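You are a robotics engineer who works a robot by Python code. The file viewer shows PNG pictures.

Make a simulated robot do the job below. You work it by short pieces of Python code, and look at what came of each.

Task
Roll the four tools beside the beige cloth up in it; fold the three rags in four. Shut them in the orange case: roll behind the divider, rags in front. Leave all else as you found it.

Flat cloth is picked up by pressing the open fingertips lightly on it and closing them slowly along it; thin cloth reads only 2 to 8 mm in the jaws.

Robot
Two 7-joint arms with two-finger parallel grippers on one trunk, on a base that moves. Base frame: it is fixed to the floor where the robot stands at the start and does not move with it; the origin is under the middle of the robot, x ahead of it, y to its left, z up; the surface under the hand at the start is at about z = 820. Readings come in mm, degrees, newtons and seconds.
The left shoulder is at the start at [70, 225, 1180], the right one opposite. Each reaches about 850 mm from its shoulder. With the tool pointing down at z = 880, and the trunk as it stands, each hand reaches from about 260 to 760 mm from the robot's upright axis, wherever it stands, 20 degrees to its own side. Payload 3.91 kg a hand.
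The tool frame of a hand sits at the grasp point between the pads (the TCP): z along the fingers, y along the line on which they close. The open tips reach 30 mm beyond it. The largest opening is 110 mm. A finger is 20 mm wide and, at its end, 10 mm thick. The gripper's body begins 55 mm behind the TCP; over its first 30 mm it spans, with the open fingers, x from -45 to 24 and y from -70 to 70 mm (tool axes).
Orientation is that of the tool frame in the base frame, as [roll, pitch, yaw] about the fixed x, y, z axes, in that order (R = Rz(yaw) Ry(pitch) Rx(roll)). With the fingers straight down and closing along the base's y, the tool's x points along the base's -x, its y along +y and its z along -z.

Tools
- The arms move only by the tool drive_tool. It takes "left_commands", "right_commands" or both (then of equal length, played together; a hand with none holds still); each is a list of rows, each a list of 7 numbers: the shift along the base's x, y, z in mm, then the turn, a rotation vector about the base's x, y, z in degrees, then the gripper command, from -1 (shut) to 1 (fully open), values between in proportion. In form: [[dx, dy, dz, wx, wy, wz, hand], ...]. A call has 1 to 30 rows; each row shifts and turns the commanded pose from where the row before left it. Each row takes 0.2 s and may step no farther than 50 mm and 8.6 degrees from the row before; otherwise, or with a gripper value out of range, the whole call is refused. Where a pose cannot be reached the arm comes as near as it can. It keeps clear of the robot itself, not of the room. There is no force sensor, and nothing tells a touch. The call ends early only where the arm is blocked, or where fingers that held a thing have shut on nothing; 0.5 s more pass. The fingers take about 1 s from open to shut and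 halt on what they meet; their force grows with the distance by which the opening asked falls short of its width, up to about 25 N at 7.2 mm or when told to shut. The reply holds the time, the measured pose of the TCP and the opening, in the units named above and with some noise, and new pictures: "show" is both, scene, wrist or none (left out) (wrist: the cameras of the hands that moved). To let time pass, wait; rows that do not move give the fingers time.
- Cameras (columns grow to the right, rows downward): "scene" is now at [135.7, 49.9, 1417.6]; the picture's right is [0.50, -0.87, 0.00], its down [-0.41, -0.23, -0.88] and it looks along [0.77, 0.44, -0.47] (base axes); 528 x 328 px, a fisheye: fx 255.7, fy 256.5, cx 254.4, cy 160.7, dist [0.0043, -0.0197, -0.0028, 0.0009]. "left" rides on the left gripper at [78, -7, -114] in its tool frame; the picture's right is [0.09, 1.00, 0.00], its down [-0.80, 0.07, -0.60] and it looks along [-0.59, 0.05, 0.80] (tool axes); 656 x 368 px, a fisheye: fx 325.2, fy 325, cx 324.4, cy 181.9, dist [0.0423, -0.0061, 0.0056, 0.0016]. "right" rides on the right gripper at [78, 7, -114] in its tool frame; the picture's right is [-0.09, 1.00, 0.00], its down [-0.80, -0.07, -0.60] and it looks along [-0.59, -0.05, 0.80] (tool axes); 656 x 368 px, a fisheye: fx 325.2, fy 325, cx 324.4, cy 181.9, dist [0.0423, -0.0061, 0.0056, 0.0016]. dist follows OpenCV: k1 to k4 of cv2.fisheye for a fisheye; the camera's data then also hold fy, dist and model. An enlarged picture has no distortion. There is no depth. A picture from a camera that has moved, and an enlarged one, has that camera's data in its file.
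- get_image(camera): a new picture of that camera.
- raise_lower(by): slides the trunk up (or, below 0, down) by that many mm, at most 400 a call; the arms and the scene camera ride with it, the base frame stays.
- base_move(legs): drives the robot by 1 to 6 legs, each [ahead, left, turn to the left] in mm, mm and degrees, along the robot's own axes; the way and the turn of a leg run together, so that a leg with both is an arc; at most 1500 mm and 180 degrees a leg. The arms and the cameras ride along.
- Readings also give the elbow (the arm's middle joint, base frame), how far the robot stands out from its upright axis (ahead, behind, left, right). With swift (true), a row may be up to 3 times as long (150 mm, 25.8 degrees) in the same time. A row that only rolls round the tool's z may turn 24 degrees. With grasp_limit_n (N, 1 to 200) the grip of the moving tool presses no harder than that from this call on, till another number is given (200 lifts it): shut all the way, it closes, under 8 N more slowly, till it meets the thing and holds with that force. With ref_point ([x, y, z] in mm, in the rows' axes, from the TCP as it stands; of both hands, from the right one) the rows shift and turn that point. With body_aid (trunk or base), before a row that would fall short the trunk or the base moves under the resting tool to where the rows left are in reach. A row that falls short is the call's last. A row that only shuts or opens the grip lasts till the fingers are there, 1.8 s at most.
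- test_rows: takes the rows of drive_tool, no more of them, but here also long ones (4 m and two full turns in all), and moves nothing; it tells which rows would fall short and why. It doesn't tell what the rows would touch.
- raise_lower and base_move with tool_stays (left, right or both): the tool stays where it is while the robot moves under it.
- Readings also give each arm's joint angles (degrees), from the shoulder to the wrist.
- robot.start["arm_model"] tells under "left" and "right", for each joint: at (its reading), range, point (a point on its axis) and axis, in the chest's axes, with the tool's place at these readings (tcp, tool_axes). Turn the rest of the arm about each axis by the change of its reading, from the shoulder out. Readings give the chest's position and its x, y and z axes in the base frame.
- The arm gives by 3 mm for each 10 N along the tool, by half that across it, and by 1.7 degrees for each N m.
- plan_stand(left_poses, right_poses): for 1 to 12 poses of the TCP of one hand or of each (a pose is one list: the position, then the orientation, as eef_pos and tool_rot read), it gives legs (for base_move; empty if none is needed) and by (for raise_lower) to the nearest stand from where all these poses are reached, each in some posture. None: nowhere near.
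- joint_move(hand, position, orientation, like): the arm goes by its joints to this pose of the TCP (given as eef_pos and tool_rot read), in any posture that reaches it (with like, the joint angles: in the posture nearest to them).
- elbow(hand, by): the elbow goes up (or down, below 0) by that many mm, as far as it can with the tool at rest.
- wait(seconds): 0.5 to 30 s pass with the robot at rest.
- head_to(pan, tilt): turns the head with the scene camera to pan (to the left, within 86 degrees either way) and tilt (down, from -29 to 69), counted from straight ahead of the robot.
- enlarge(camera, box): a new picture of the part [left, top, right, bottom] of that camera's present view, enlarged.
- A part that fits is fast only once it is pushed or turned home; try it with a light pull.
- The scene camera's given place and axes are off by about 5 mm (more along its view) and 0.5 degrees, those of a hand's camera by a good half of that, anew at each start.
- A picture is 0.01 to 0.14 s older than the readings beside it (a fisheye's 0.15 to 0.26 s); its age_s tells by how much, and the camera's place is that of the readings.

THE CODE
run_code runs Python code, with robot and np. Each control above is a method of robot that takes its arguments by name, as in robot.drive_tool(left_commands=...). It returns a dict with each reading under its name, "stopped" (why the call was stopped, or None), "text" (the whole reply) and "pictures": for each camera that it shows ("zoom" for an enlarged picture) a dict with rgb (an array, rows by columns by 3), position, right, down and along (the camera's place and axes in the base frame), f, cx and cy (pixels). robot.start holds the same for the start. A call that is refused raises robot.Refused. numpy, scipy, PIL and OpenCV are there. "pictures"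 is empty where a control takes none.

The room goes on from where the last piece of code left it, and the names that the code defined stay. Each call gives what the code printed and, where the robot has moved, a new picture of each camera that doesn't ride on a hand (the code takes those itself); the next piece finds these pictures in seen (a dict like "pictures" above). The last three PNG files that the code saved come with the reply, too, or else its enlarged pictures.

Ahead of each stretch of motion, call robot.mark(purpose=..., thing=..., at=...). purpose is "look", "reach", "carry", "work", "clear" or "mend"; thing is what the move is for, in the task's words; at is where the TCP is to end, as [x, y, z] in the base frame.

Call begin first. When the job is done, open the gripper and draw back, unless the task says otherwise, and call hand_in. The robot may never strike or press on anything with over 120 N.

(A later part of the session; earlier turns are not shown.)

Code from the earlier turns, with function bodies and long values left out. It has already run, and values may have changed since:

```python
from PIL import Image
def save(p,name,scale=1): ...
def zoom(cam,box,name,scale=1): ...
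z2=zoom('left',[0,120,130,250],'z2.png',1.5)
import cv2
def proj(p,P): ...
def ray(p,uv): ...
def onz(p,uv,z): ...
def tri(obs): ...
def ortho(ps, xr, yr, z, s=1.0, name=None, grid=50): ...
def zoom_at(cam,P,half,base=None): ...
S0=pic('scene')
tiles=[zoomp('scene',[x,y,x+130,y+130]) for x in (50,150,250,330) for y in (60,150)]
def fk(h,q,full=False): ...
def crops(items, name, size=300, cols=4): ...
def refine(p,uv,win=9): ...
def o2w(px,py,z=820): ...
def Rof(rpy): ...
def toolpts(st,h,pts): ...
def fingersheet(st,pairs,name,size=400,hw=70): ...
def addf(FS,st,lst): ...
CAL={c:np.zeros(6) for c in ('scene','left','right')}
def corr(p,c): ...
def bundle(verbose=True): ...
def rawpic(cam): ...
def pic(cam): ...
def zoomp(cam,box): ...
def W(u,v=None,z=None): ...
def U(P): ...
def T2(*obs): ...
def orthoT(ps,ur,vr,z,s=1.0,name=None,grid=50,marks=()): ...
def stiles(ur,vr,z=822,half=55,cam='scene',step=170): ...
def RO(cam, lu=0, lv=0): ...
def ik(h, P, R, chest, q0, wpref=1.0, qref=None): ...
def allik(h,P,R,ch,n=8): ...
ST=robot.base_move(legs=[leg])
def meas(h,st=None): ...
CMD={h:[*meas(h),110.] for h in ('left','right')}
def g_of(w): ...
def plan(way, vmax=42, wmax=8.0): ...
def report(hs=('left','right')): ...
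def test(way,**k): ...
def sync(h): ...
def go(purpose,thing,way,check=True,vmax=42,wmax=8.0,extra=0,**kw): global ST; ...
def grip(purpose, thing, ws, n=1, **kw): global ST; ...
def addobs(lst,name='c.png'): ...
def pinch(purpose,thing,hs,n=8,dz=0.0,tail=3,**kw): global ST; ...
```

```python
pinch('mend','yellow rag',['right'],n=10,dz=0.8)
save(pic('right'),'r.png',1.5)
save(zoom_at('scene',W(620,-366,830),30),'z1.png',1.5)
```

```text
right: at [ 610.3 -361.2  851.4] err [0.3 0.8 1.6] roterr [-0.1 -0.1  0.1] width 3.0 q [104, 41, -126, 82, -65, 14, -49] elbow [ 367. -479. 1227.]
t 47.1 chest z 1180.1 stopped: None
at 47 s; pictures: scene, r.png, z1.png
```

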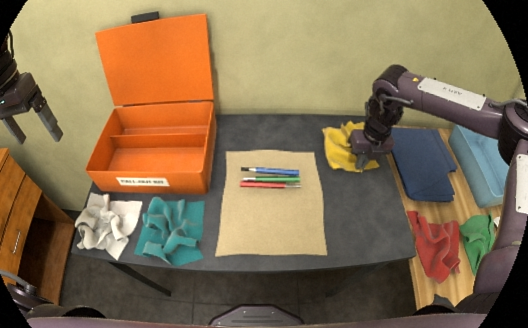

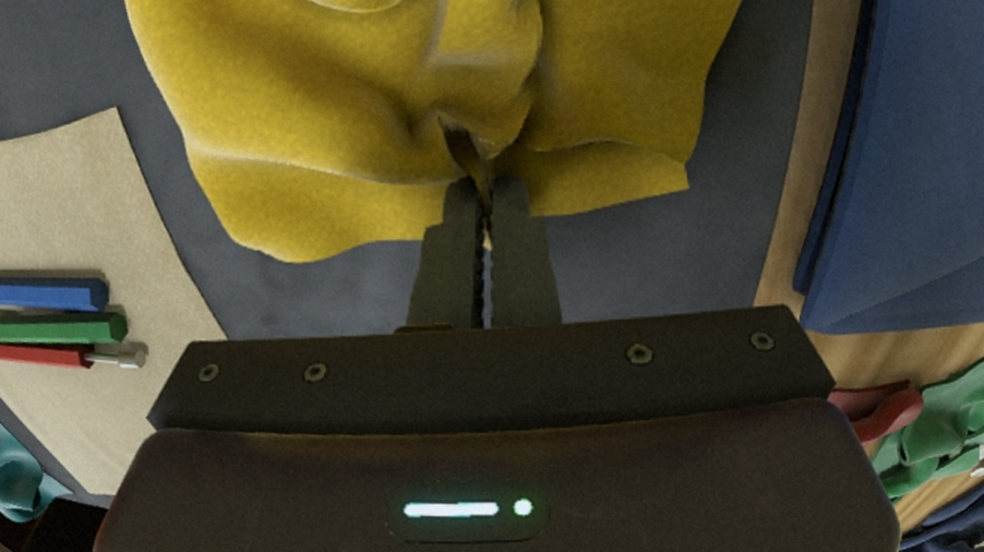

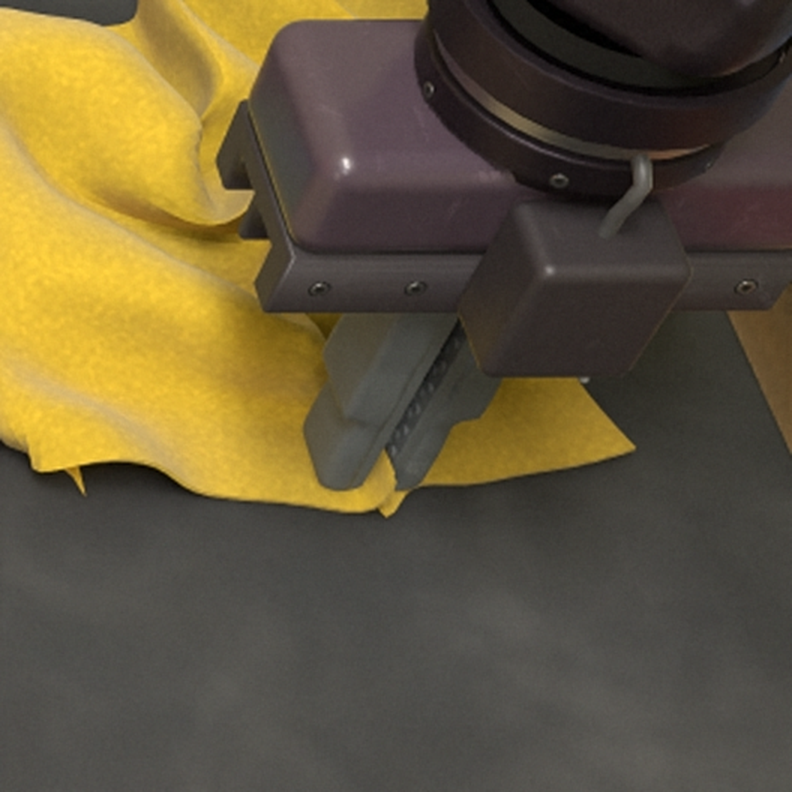

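```python
go('carry','yellow rag',{'right':[((604,-361,866),None,0,7),((560,-360,895),None,0,14)]})
save(pic('right'),'r.png',1.5)
save(zoom_at('scene',W(620,-366,850),44),'z1.png',1.5)
```

```text
7 rows: every row is in reach
right: at [ 559.2 -358.6  895.6] err [-0.8  1.4  0.6] roterr [-0.1  0.   0. ] width 3.0 q [112, 50, -124, 98, -72, 11, -44] elbow [ 328. -515. 1245.]
t 49.5 chest z 1180.1 stopped: None
at 50 s; pictures: scene, r.png, z1.png
```

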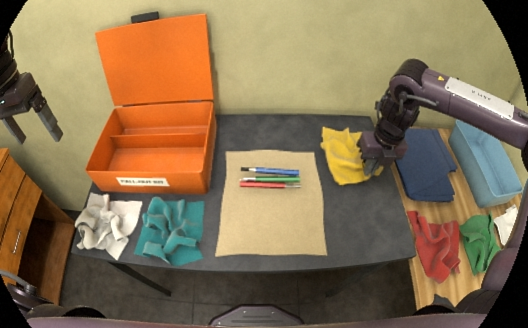

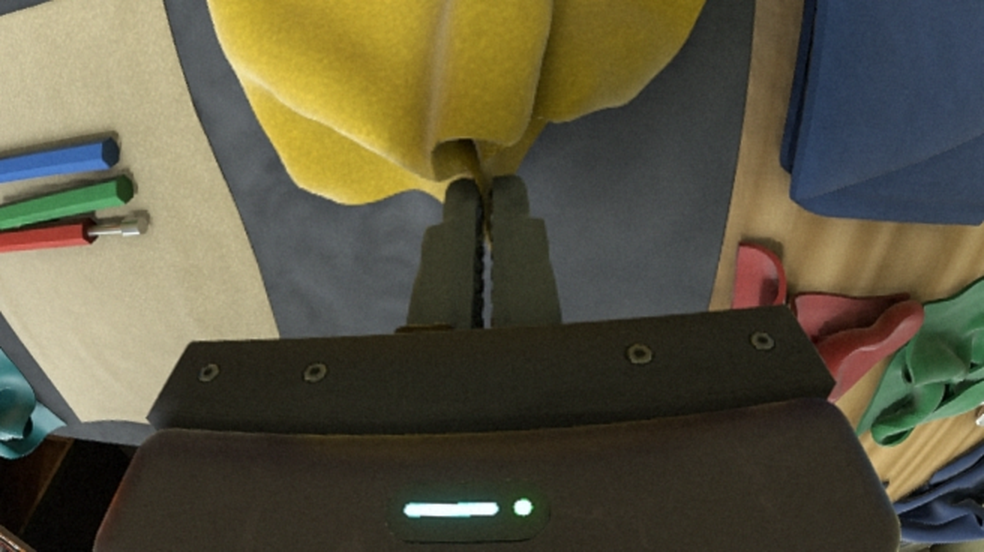

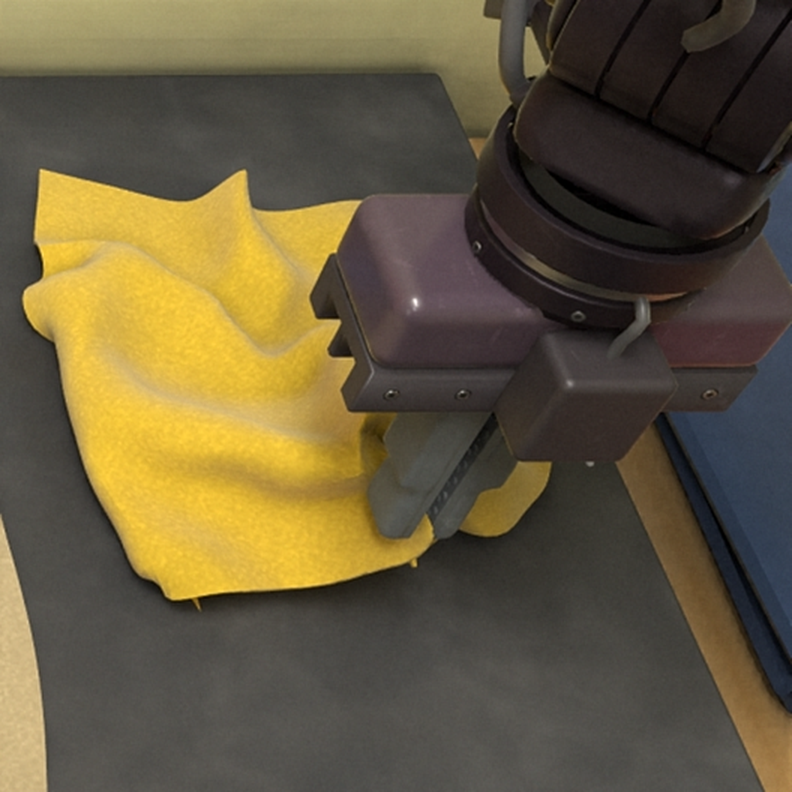

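```python
go('carry','yellow rag',{'right':[((430,-358,885),None,0,24),((372,-358,860),None,0,18)]})
save(pic('right'),'r.png',1.5)
orthoT(stiles((330,830),(-480,-160),825,step=160),(330,830),(-480,-160),825,2.2,'o1.png',grid=20);
```

```text
9 rows: every row is in reach
right: at [ 371.5 -356.8  860.5] err [-0.5  1.2  0.5] roterr [-0.  0.  0.] width 3.0 q [114, 77, -130, 136, -74, -8, -34] elbow [ 215. -584. 1204.]
t 51.9 chest z 1181.0 stopped: None
at 52 s; pictures: scene, r.png, o1.png
```

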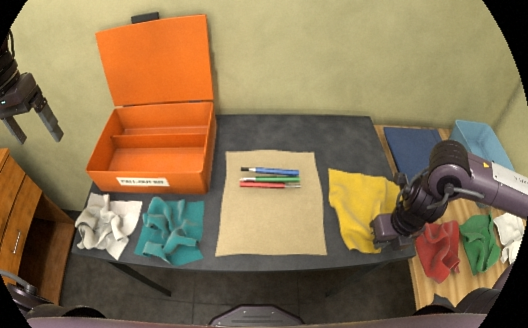

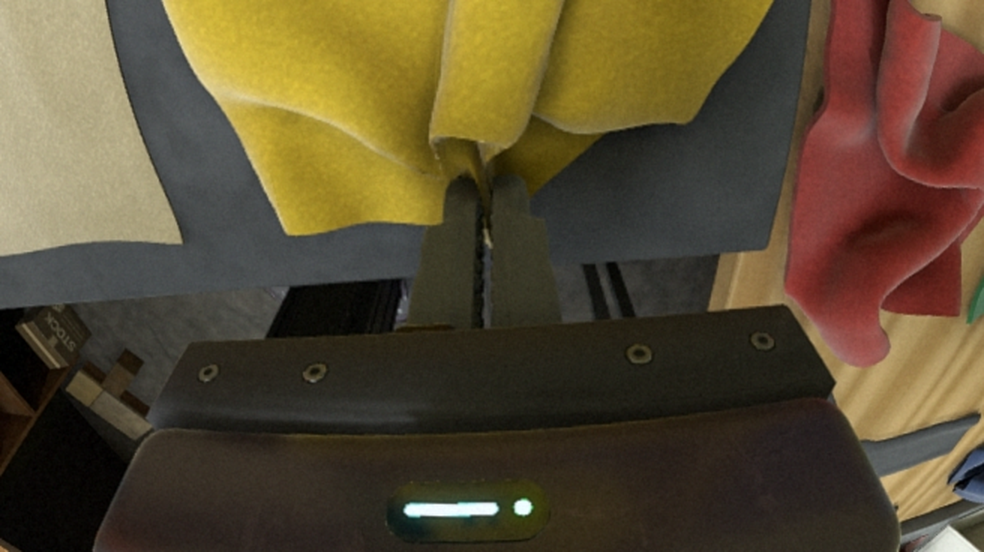

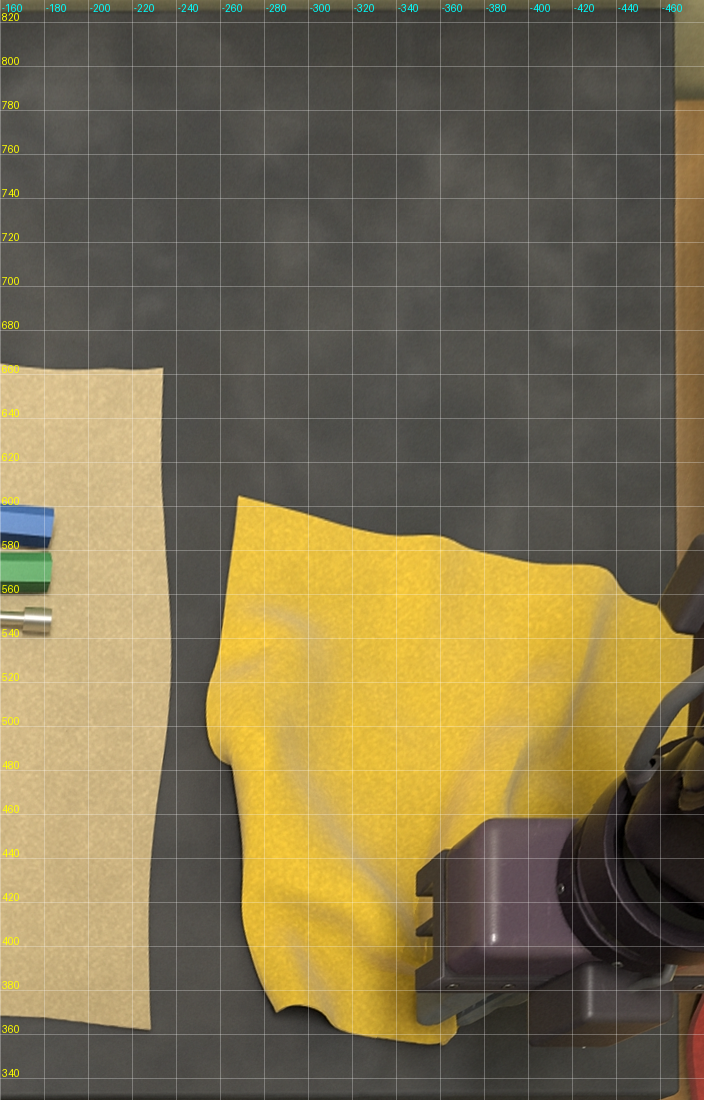

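```python
save(zoom_at('scene',W(430,140,830),44),'z1.png',2)
save(zoom_at('scene',W(430,330,830),44),'z2.png',2)
save(zoom_at('left',W(460,240,830),130),'z3.png',1.6)
```

```text
at 52 s; pictures: z1.png, z2.png, z3.png
```

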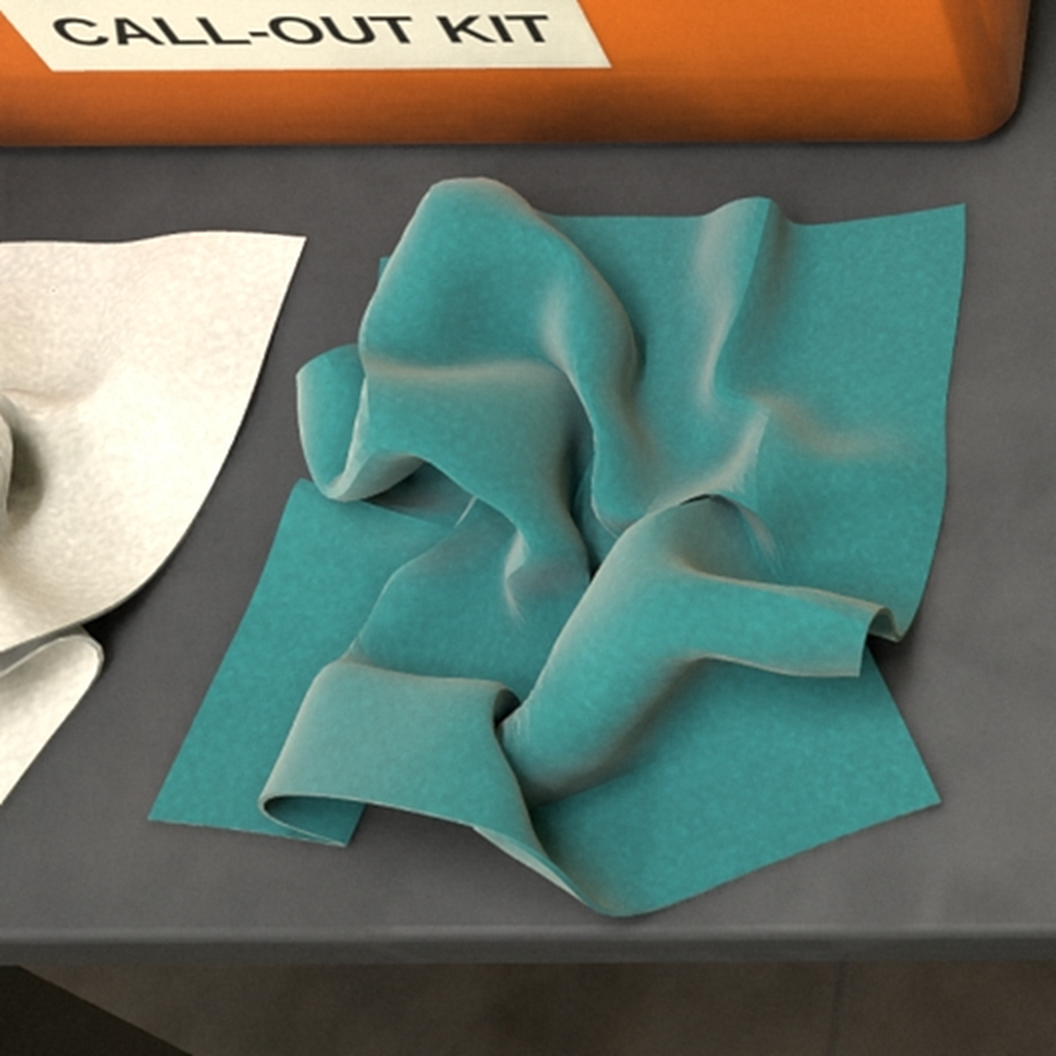

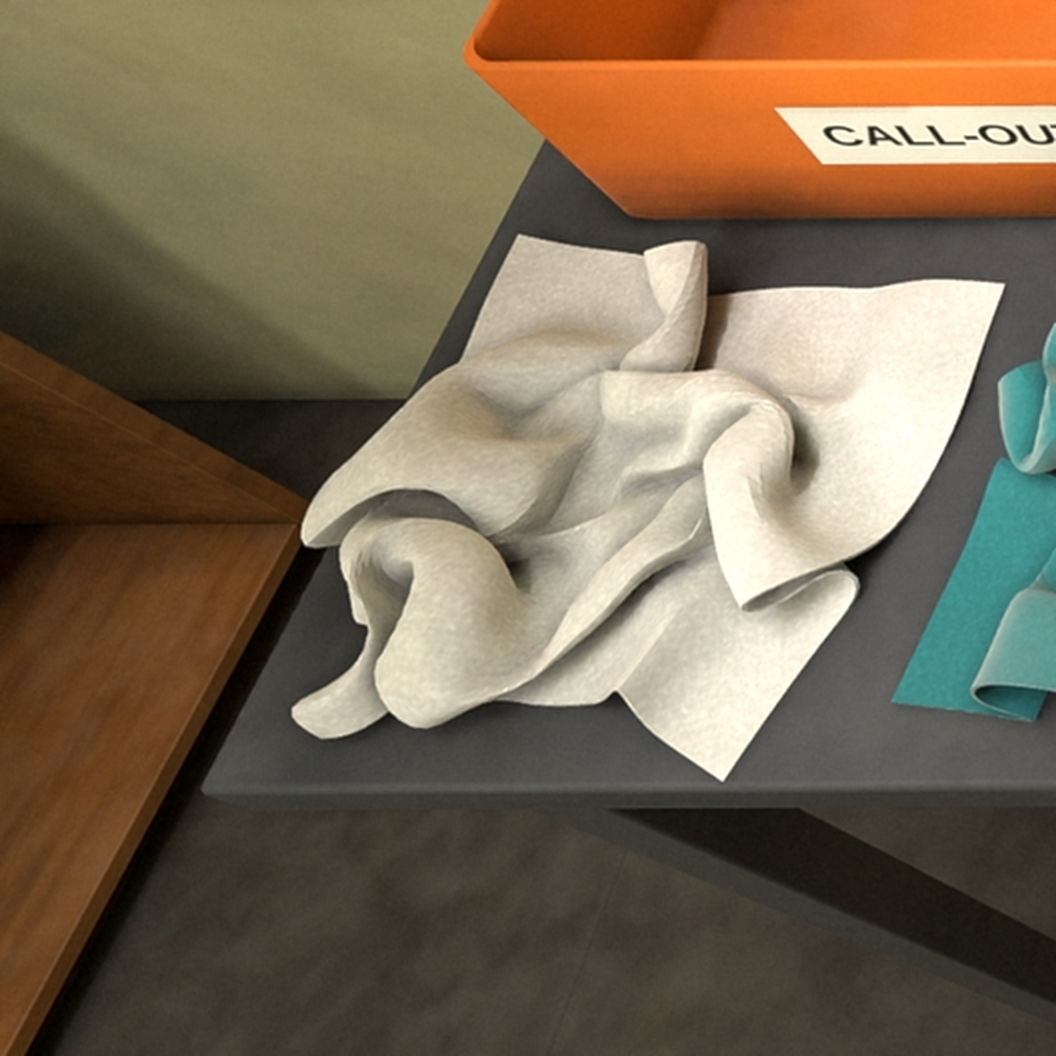

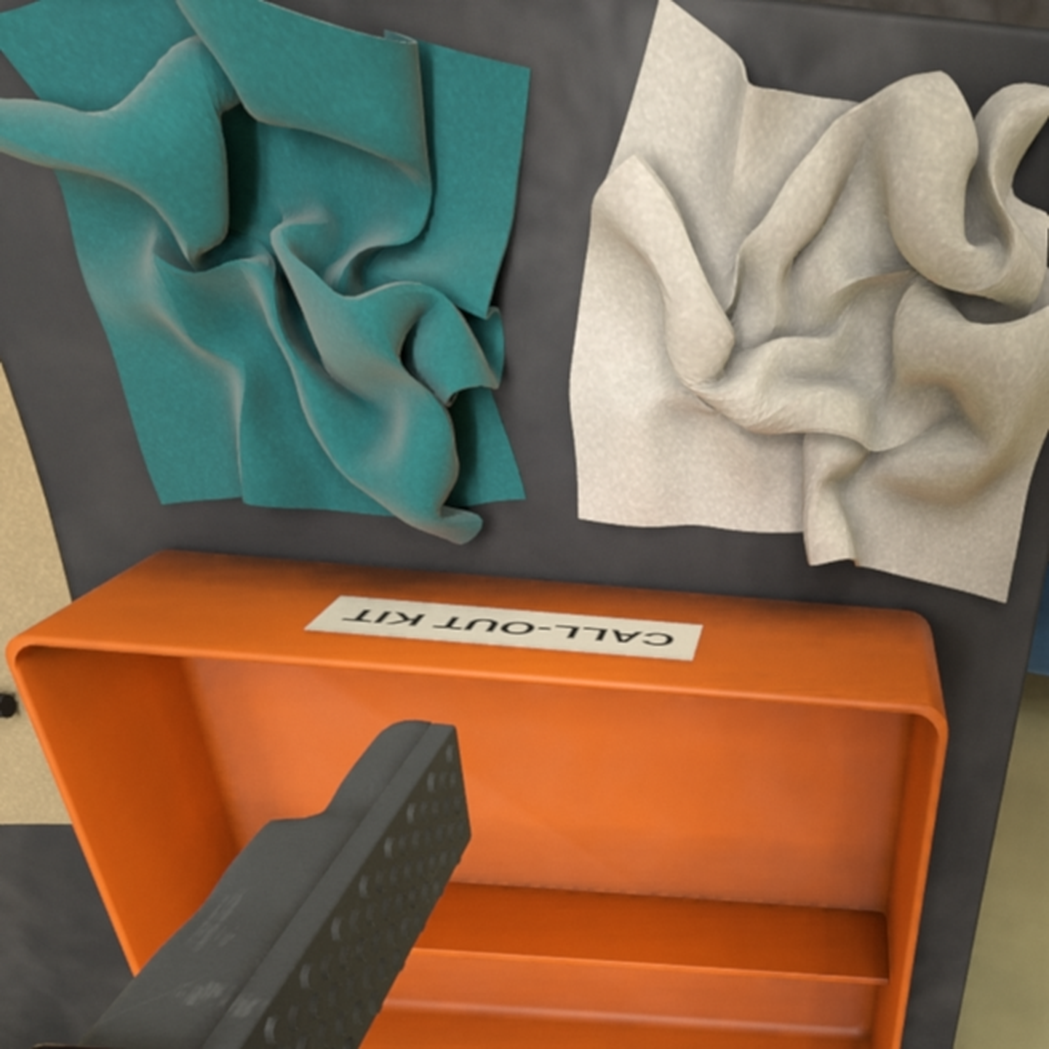

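```python
def sweep(views,ur,vr,zs,s=2,win=9):
    best=None; costs=[]
    for z in zs:
        ims=[]
        for v in views:
            im=orthoT(v,ur,vr,z,s).astype(np.float32).mean(2)
            hp=cv2.GaussianBlur(im,(0,0),0.8)-cv2.GaussianBlur(im,(0,0),5)
            ims.append(hp)
        c=0;n=0
        for i in range(len(ims)):
            for j in range(i):
                a,b=ims[i],ims[j]; G=lambda x:cv2.GaussianBlur(x,(0,0),win/2)
                c=c+G(a*b)/np.sqrt(G(a*a)*G(b*b)+1e-3);n+=1
        costs.append(c/n)
    C=np.array(costs); return np.array(zs)[C.argmax(0)],C.max(0)
ur=(325,530);vr=(40,440)
vS=stiles(ur,vr,830,step=105); vL=stiles(ur,vr,830,cam='left',step=105)
Hh,Cf=sweep([vS,vL],ur,vr,np.arange(816,872,1.5),s=3,win=12)
col=cv2.applyColorMap(np.clip((Hh-818)*255/50,0,255).astype(np.uint8),cv2.COLORMAP_JET)[...,::-1].copy()
col[Cf<0.35]=0
Image.fromarray(col).save('h.png')
orthoT(vS,ur,vr,830,3,'o1.png',grid=50);orthoT(vL,ur,vr,830,3,'o2.png',grid=50);
```

```text
at 52 s; pictures: h.png, o1.png, o2.png
```

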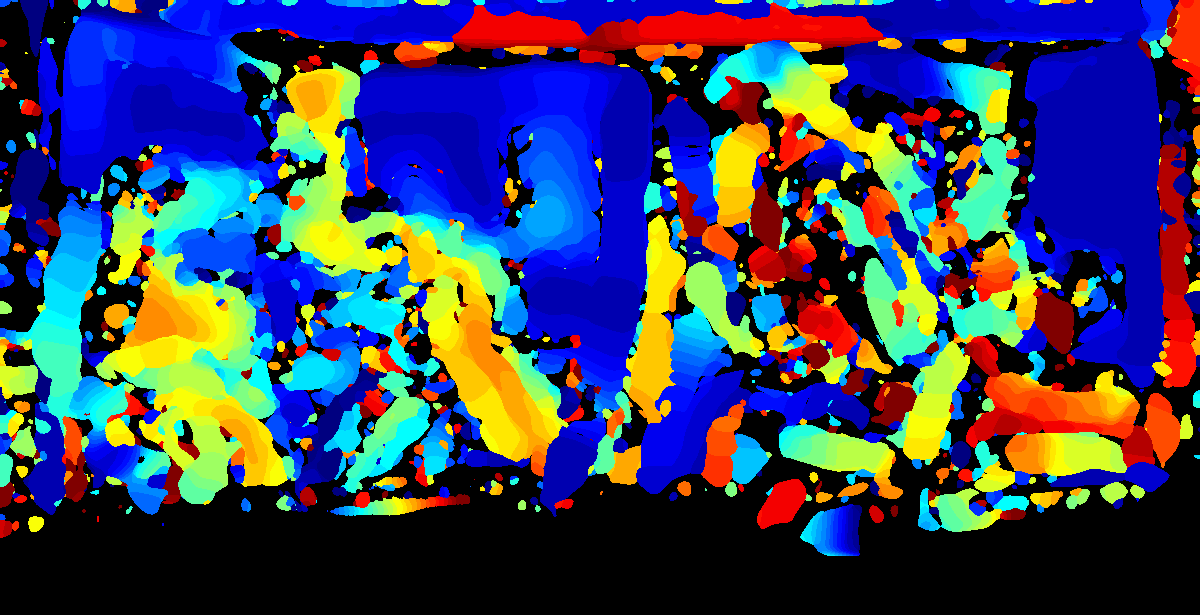

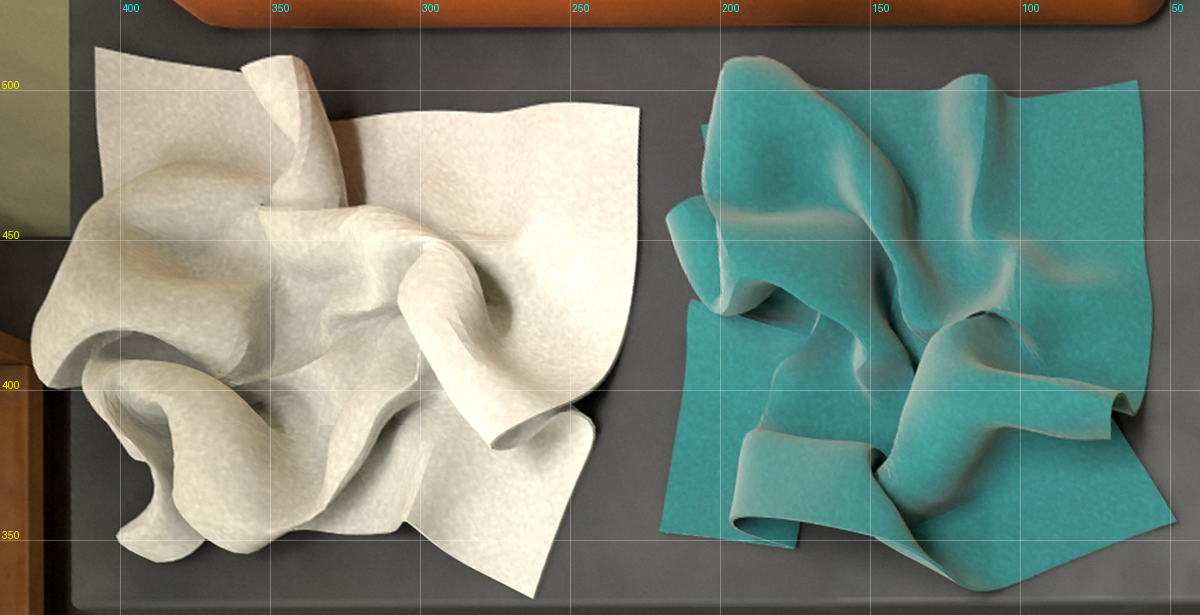

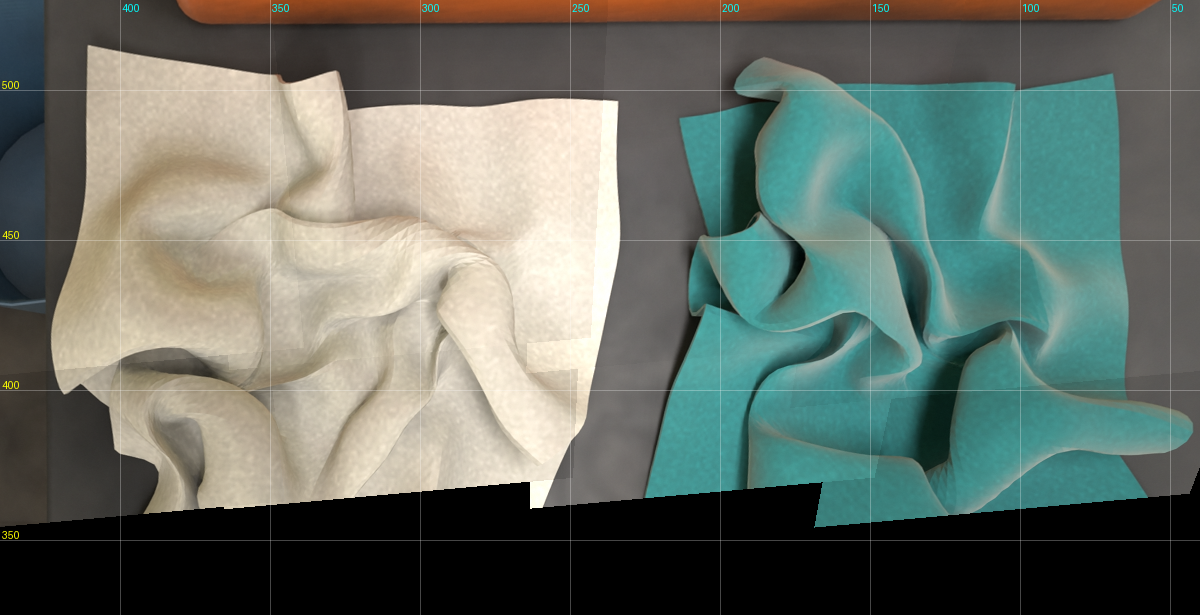

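```python
grip('clear','yellow rag',{'right':36})
go('clear','yellow rag',{'right':[((378,-352,900),RO(-10),36,25),((450,-150,1040),RO(-90),36)]})
orthoT(stiles((330,650),(-520,-200),823,step=160),(330,650),(-520,-200),823,3,'o1.png',grid=20);
for dv in (100,150,200):
    ch=np.array([66,-72+dv,1180,0.]); print(dv)
    for h,P,R in [('right',(458,310,853),RO(-90)),('right',(350,270,850),RO(-90)),('right',(485,245,850),RO(-90)),('left',(380,-10,850),RO(90)),('left',(650,-10,850),RO(90)),('right',(650,-200,850),RO(-90))]:
        o=allik(h,P,R,ch); print(' ',h,P,[(round(m),q.round().astype(int).tolist()) for m,q,el in o[:2]])
```

```text
right: at [ 371.3 -356.8  860.2] err [-0.7  1.2  0.2] roterr [-0.   0.1 -0. ] width 36.1 q [114, 77, -130, 136, -74, -8, -34] elbow [ 215. -584. 1204.]
t 52.6 chest z 1181.0 stopped: None
12 rows: every row is in reach
right: at [ 449.2 -148.4 1040.5] err [-0.8  1.6  0.5] roterr [-0.2 -0.2 -0.1] width 36.1 q [134, 28, -112, 120, -70, 33, 90] elbow [ 336. -417. 1365.]
t 55.6 chest z 1179.5 stopped: None
100
  right (458, 310, 853) []
  right (350, 270, 850) []
  right (485, 245, 850) []
  left (380, -10, 850) [(22, [104, 1, -115, 112, -62, 4, 109])]
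  left (650, -10, 850) [(8, [93, -15, -126, 39, -68, 30, 58]), (5, [41, -18, -23, 58, 11, -103, -72])]
  right (650, -200, 850) [(17, [98, 27, -121, 68, -67, 17, 42]), (5, [31, 2, -3, 79, 8, -110, -96])]
150
  right (458, 310, 853) []
  right (350, 270, 850) [(0, [16, -18, -67, 90, 18, -115, -39])]
  right (485, 245, 850) [(1, [27, -22, -50, 74, 23, -110, -58]), (0, [97, -23, -114, 63, -69, 17, 87])]
  left (380, -10, 850) [(16, [103, -7, -113, 103, -64, 7, 109])]
  left (650, -10, 850) [(1, [58, -22, -11, 30, -56, -92, -10])]
  right (650, -200, 850) [(16, [98, 33, -121, 67, -68, 17, 36]), (6, [106, -17, 137, 71, 54, 27, 123])]
200
  right (458, 310, 853) [(0, [25, -23, -54, 76, 23, -111, -55]), (0, [91, -23, -105, 62, -77, 8, 86])]
  right (350, 270, 850) [(5, [100, -18, -110, 95, -67, 8, 113])]
  right (485, 245, 850) [(10, [99, -13, -114, 77, -66, 15, 90]), (2, [24, -15, -50, 85, 24, -113, -62])]
  left (380, -10, 850) [(8, [100, -15, -111, 93, -66, 9, 108])]
  left (650, -10, 850) []
  right (650, -200, 850) [(15, [98, 37, -121, 64, -69, 17, 28]), (12, [103, -11, 132, 68, 57, 27, 121])]
at 56 s; pictures: scene, o1.png
```

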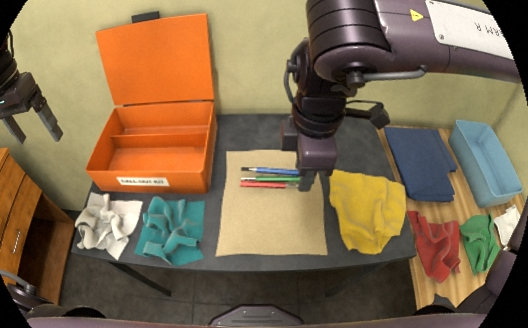

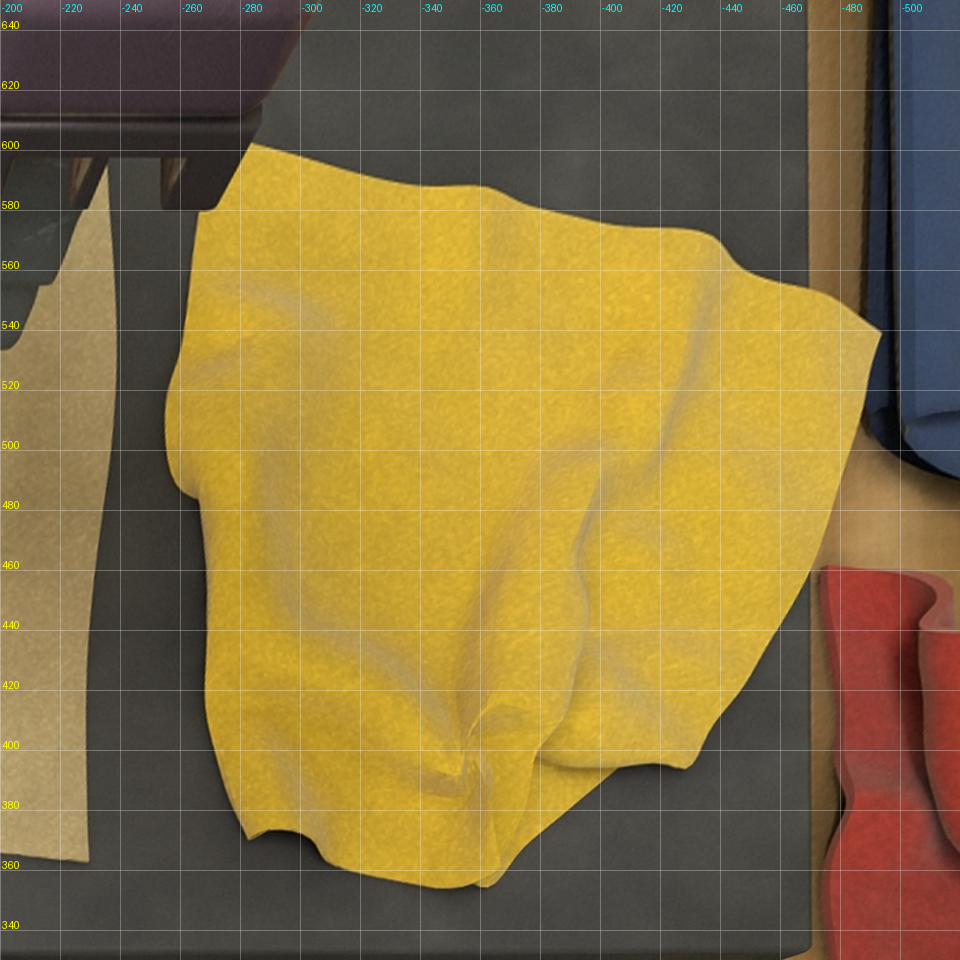

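```python
ZS=821.4
def tcp_at(u,v,R,lift=0.0,w=40):
    # TCP such that the middle of the tips is over (u,v) and their lowest corner is lift above the cloth surface
    c=np.array([[sx*9.5,sy*(w/2+3),30] for sx in (-1,1) for sy in (-1,1)])@R.T
    t=R@np.array([0,0,30.])
    return np.array([u-t[0],v-t[1],ZS+lift-c[:,2].min()])
Rl=RO(180,20)
go('reach','white rag',{'left':[(tcp_at(485,384,Rl,90),Rl,44),(tcp_at(498,384,Rl,32),Rl,44,25)]})
save(pic('left'),'r.png',1.5)
orthoT(stiles((430,540),(230,440),825,cam='left',step=105),(400,540),(230,440),823,5,'o1.png',grid=20);
save(zoom_at('scene',W(380,-300,830),25),'z1.png',1.5)
```

```text
8 rows: every row is in reach
left: at [485.7 384.  885.4] err [-2.  -0.   0.6] roterr [-0.3 -0.   0.1] width 44.1 q [11, 104, -31, 114, -48, -2, 111] elbow [ 136.  447. 1248.]
t 58.2 chest z 1180.5 stopped: None
at 58 s; pictures: scene, r.png, o1.png, z1.png
```

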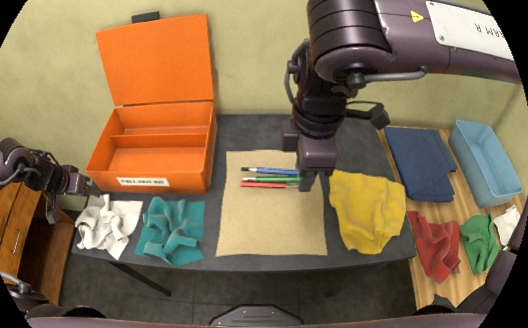

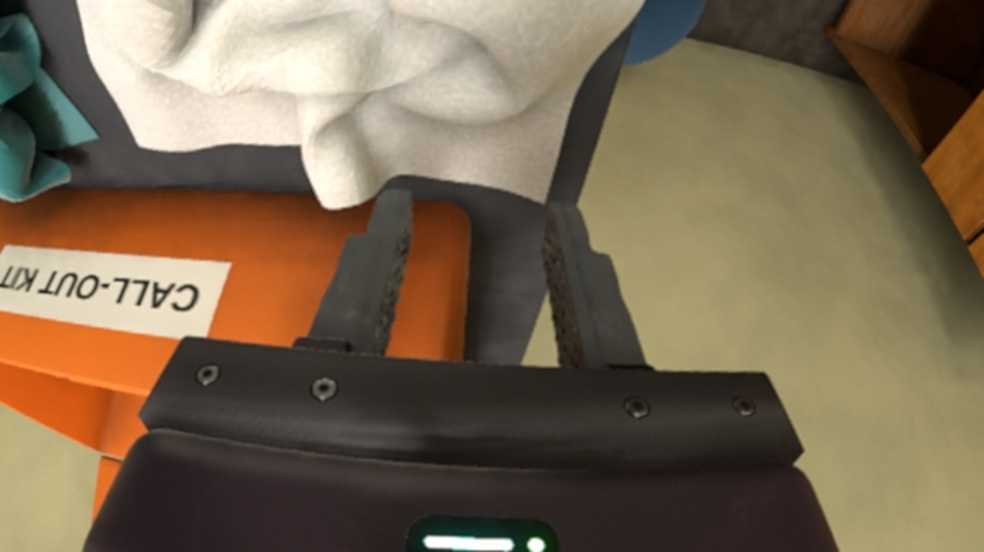

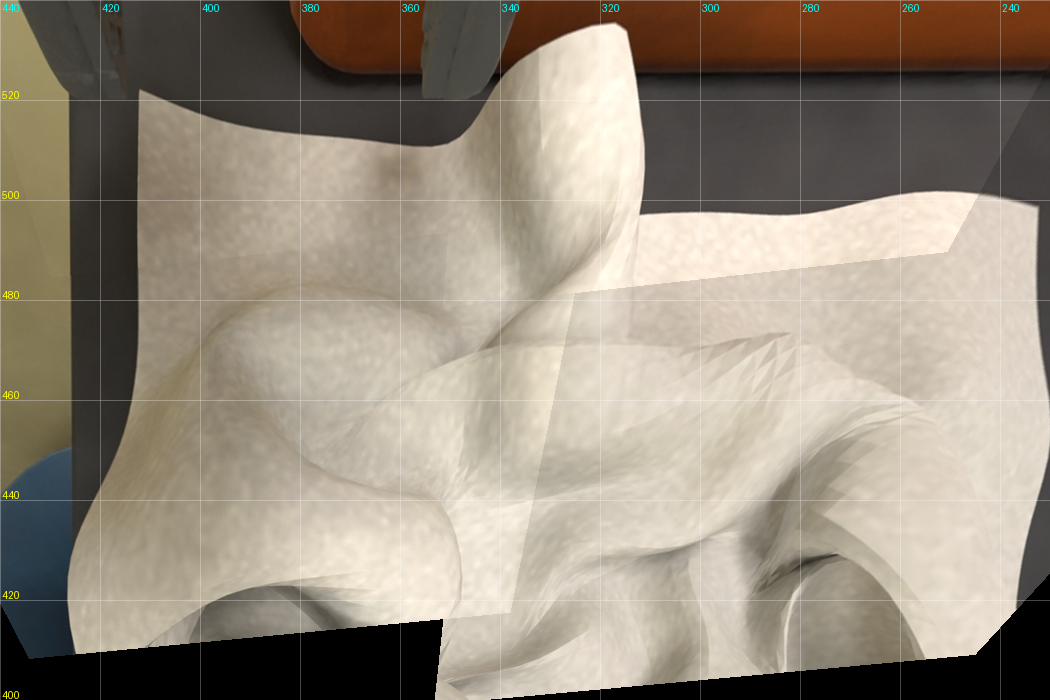

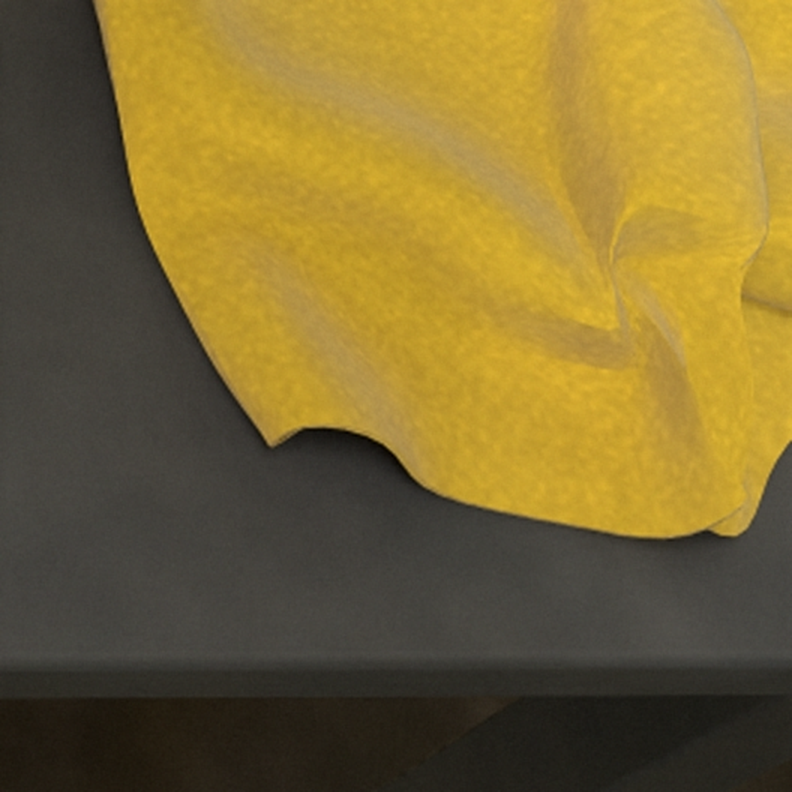

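```python
ur=(325,530);vr=(40,440)
vL2=stiles((400,530),(150,440),830,cam='left',step=90)
vR2=stiles(ur,vr,830,cam='right',step=105)
vS0=[corr(t,CAL['scene']) for t in [S0]+tiles+[z2]] if 'model' not in z2 and np.linalg.norm(z2['position']-S0['position'])<3 else [corr(t,CAL['scene']) for t in [S0]+tiles]
def sweep2(views,pairs,ur,vr,zs,s=3,sig=5):
    C=[]
    for z in zs:
        ims=[];ms=[]
        for v in views:
            im=orthoT(v[1:],ur,vr,z,s).astype(np.float32); m=cv2.erode((im.sum(2)>0).astype(np.uint8),np.ones((9,9)))>0
            im=np.log(im.mean(2)+5); hp=cv2.GaussianBlur(im,(0,0),1.2)-cv2.GaussianBlur(im,(0,0),4)
            hp=hp/np.sqrt(cv2.GaussianBlur(hp*hp,(0,0),4)+1e-6); ims.append(hp*m)
        c=0
        for i,j in pairs: c=c+cv2.GaussianBlur(ims[i]*ims[j],(0,0),sig)
        C.append(c/len(pairs))
    C=np.array(C); from scipy.ndimage import gaussian_filter1d
    cost=(1-C).astype(np.float32); agg=np.zeros_like(cost)
    for ax in (1,2):
        for rev in (False,True):
            c=np.moveaxis(cost,ax,0); c=c[::-1] if rev else c; L=np.empty_like(c); L[0]=c[0]
            for i in range(1,len(c)):
                p=L[i-1]; m=p.min(0); t=np.minimum(p,m+4.0); t[1:]=np.minimum(t[1:],p[:-1]+0.25); t[:-1]=np.minimum(t[:-1],p[1:]+0.25); L[i]=c[i]+t-m
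            agg+=np.moveaxis(L[::-1] if rev else L,0,ax)
    k=agg.argmin(0); return np.array(zs)[k],np.take_along_axis(C,k[None],0)[0]
def hshow(Hh,Cf,name,thr=0.1,ur=None,vr=None,s=3):
    col=cv2.applyColorMap(np.clip((Hh-818)*255/40,0,255).astype(np.uint8),cv2.COLORMAP_JET)[...,::-1].copy(); col[Cf<thr]//=3
    Image.fromarray(col).save(name)
Hh,Cf=sweep2([vS,vL,vL2,vS0],[(0,1),(1,2),(0,3),(1,3)],ur,vr,np.arange(817,866,1.0))
hshow(Hh,Cf,'h.png')
save(pic('right'),'r.png',1.5)
```

```text
at 58 s; pictures: h.png, r.png
```

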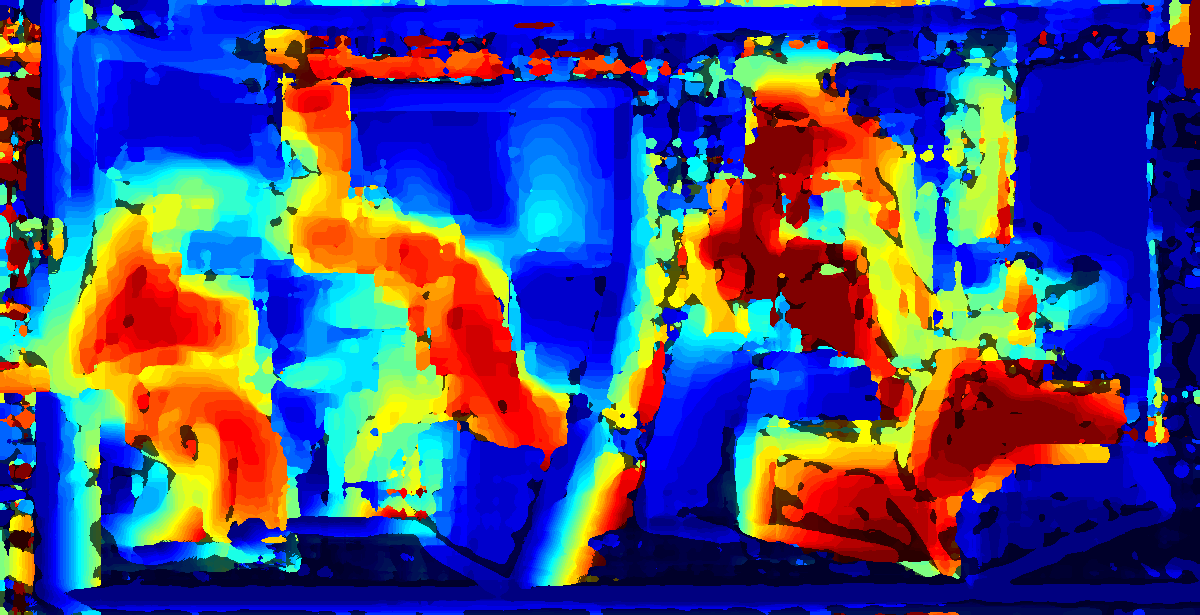

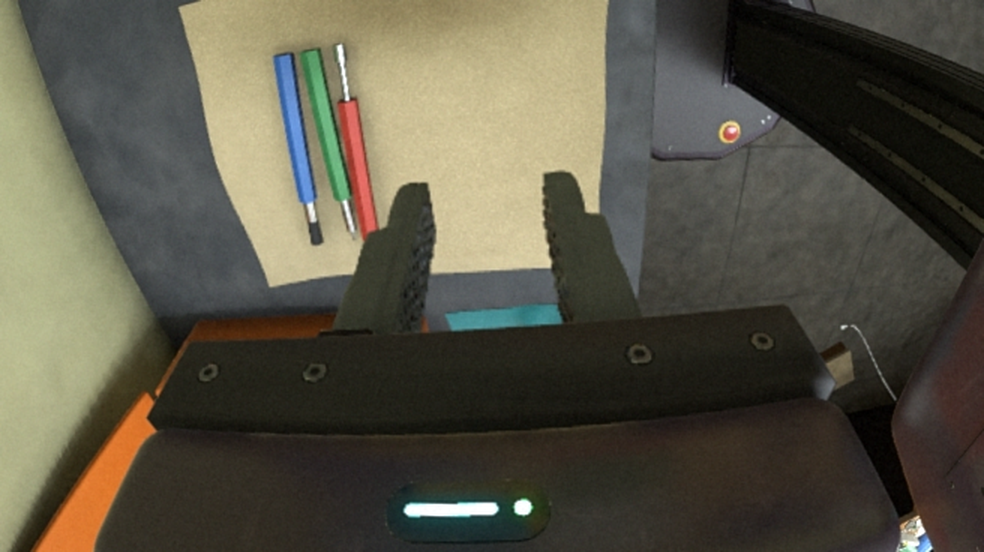

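```python
def gam(p,g=0.55):
    q=dict(p); q['rgb']=(255*(p['rgb']/255.)**g).astype(np.uint8); return q
save(gam(zoomp('left',[0,0,130,140])),'z1.png',1.5)
save(gam(zoom_at('scene',W(420,150,835),22)),'z2.png',2)
save(gam(zoom_at('scene',W(410,360,835),22)),'z3.png',2)
```

```text
at 58 s; pictures: z1.png, z2.png, z3.png
```

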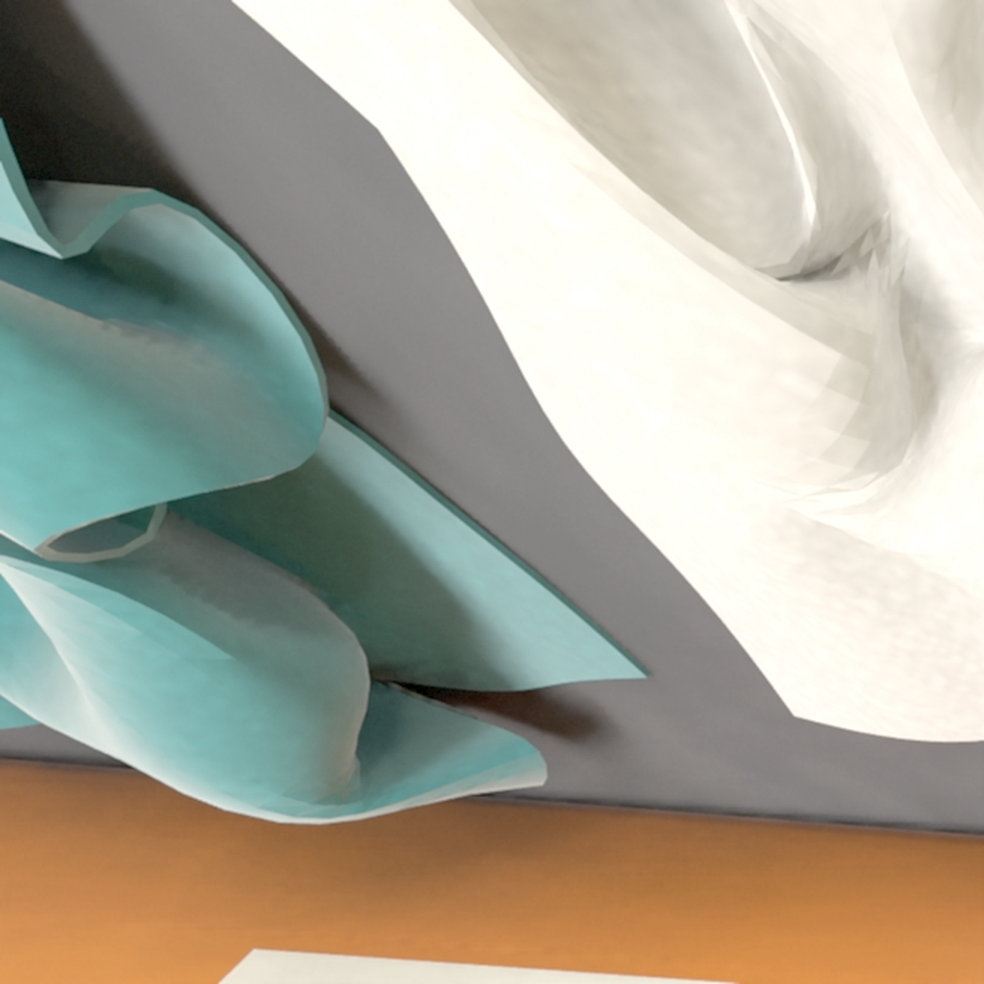

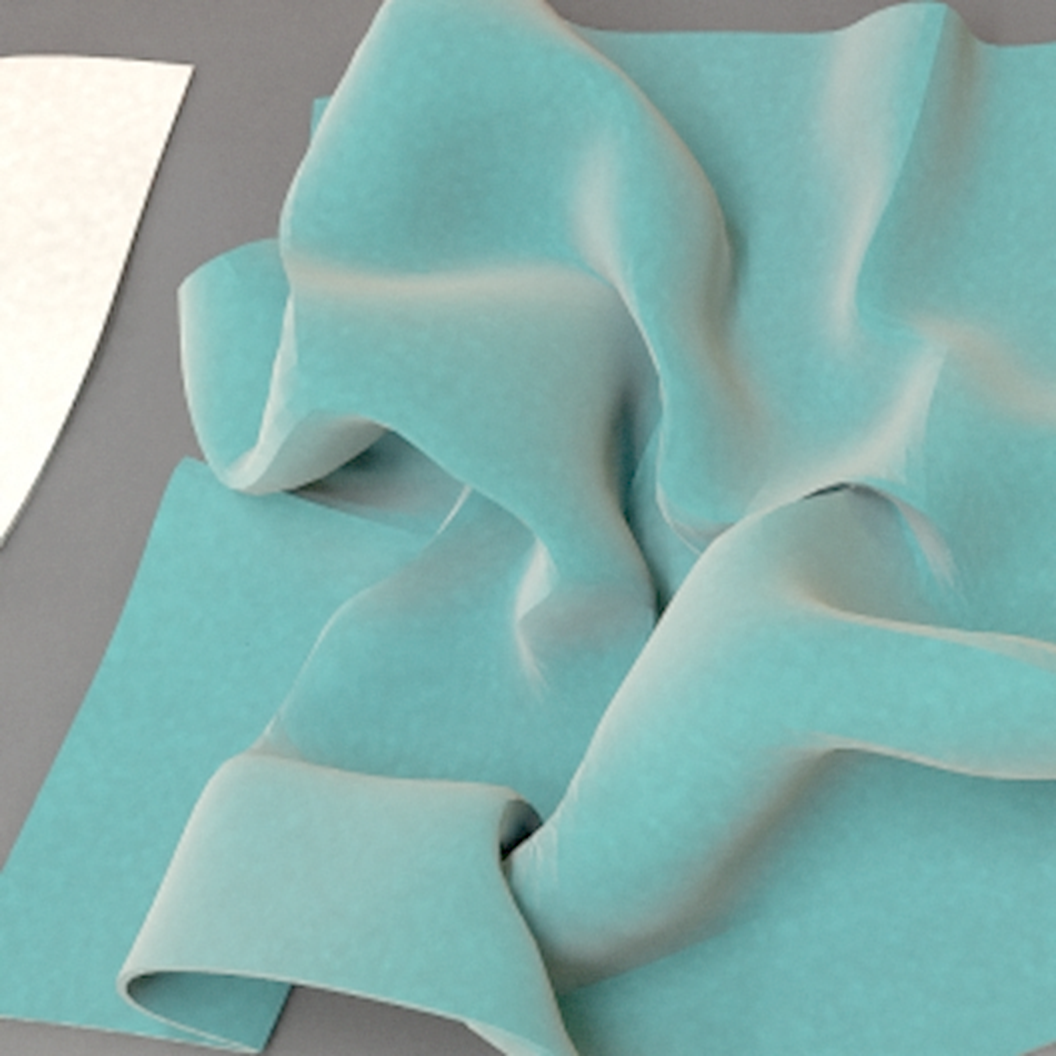

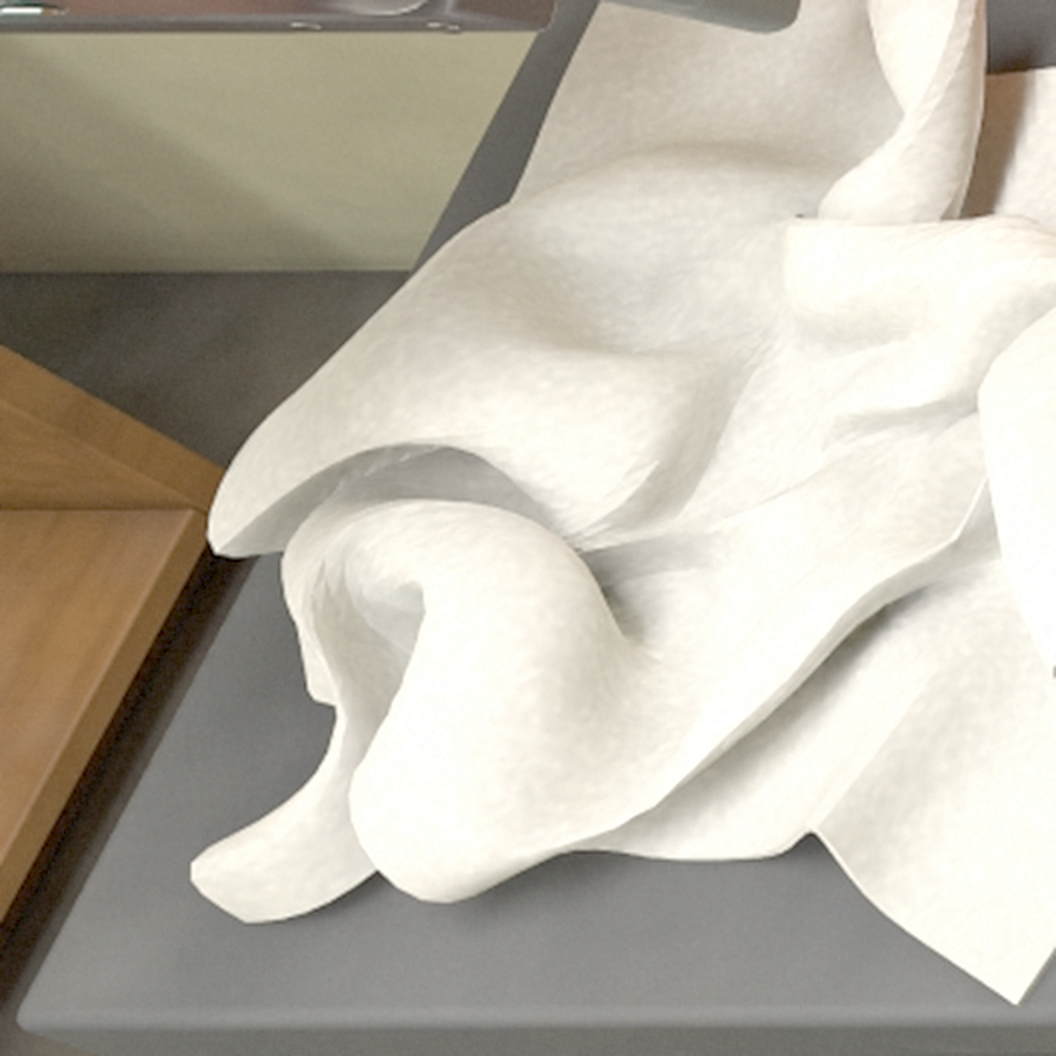

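```python
urY=(340,620);vrY=(-500,-240)
yA=stiles(urY,vrY,825,step=90)
robot.mark(purpose="look",thing="yellow rag (fourth tool)",at=[float(x) for x in W(CMD['right'][0])])
ST=robot.head_to(pan=-42,tilt=52)
yB=stiles(urY,vrY,825,step=90)
print(U(yA[0]['position']),U(yB[0]['position']))
Hy,Cy=sweep2([yA,yB],[(0,1)],urY,vrY,np.arange(805,861,1.0),s=3,sig=8)
hshow(Hy,Cy,'h.png')
orthoT(yB,urY,vrY,823,3,'o1.png',grid=20);
```

```text
[ 200.45778926  -65.26061551 1379.56669169] [ 181.3011972  -121.73858975 1379.67260179]
at 60 s; pictures: scene, h.png, o1.png
```

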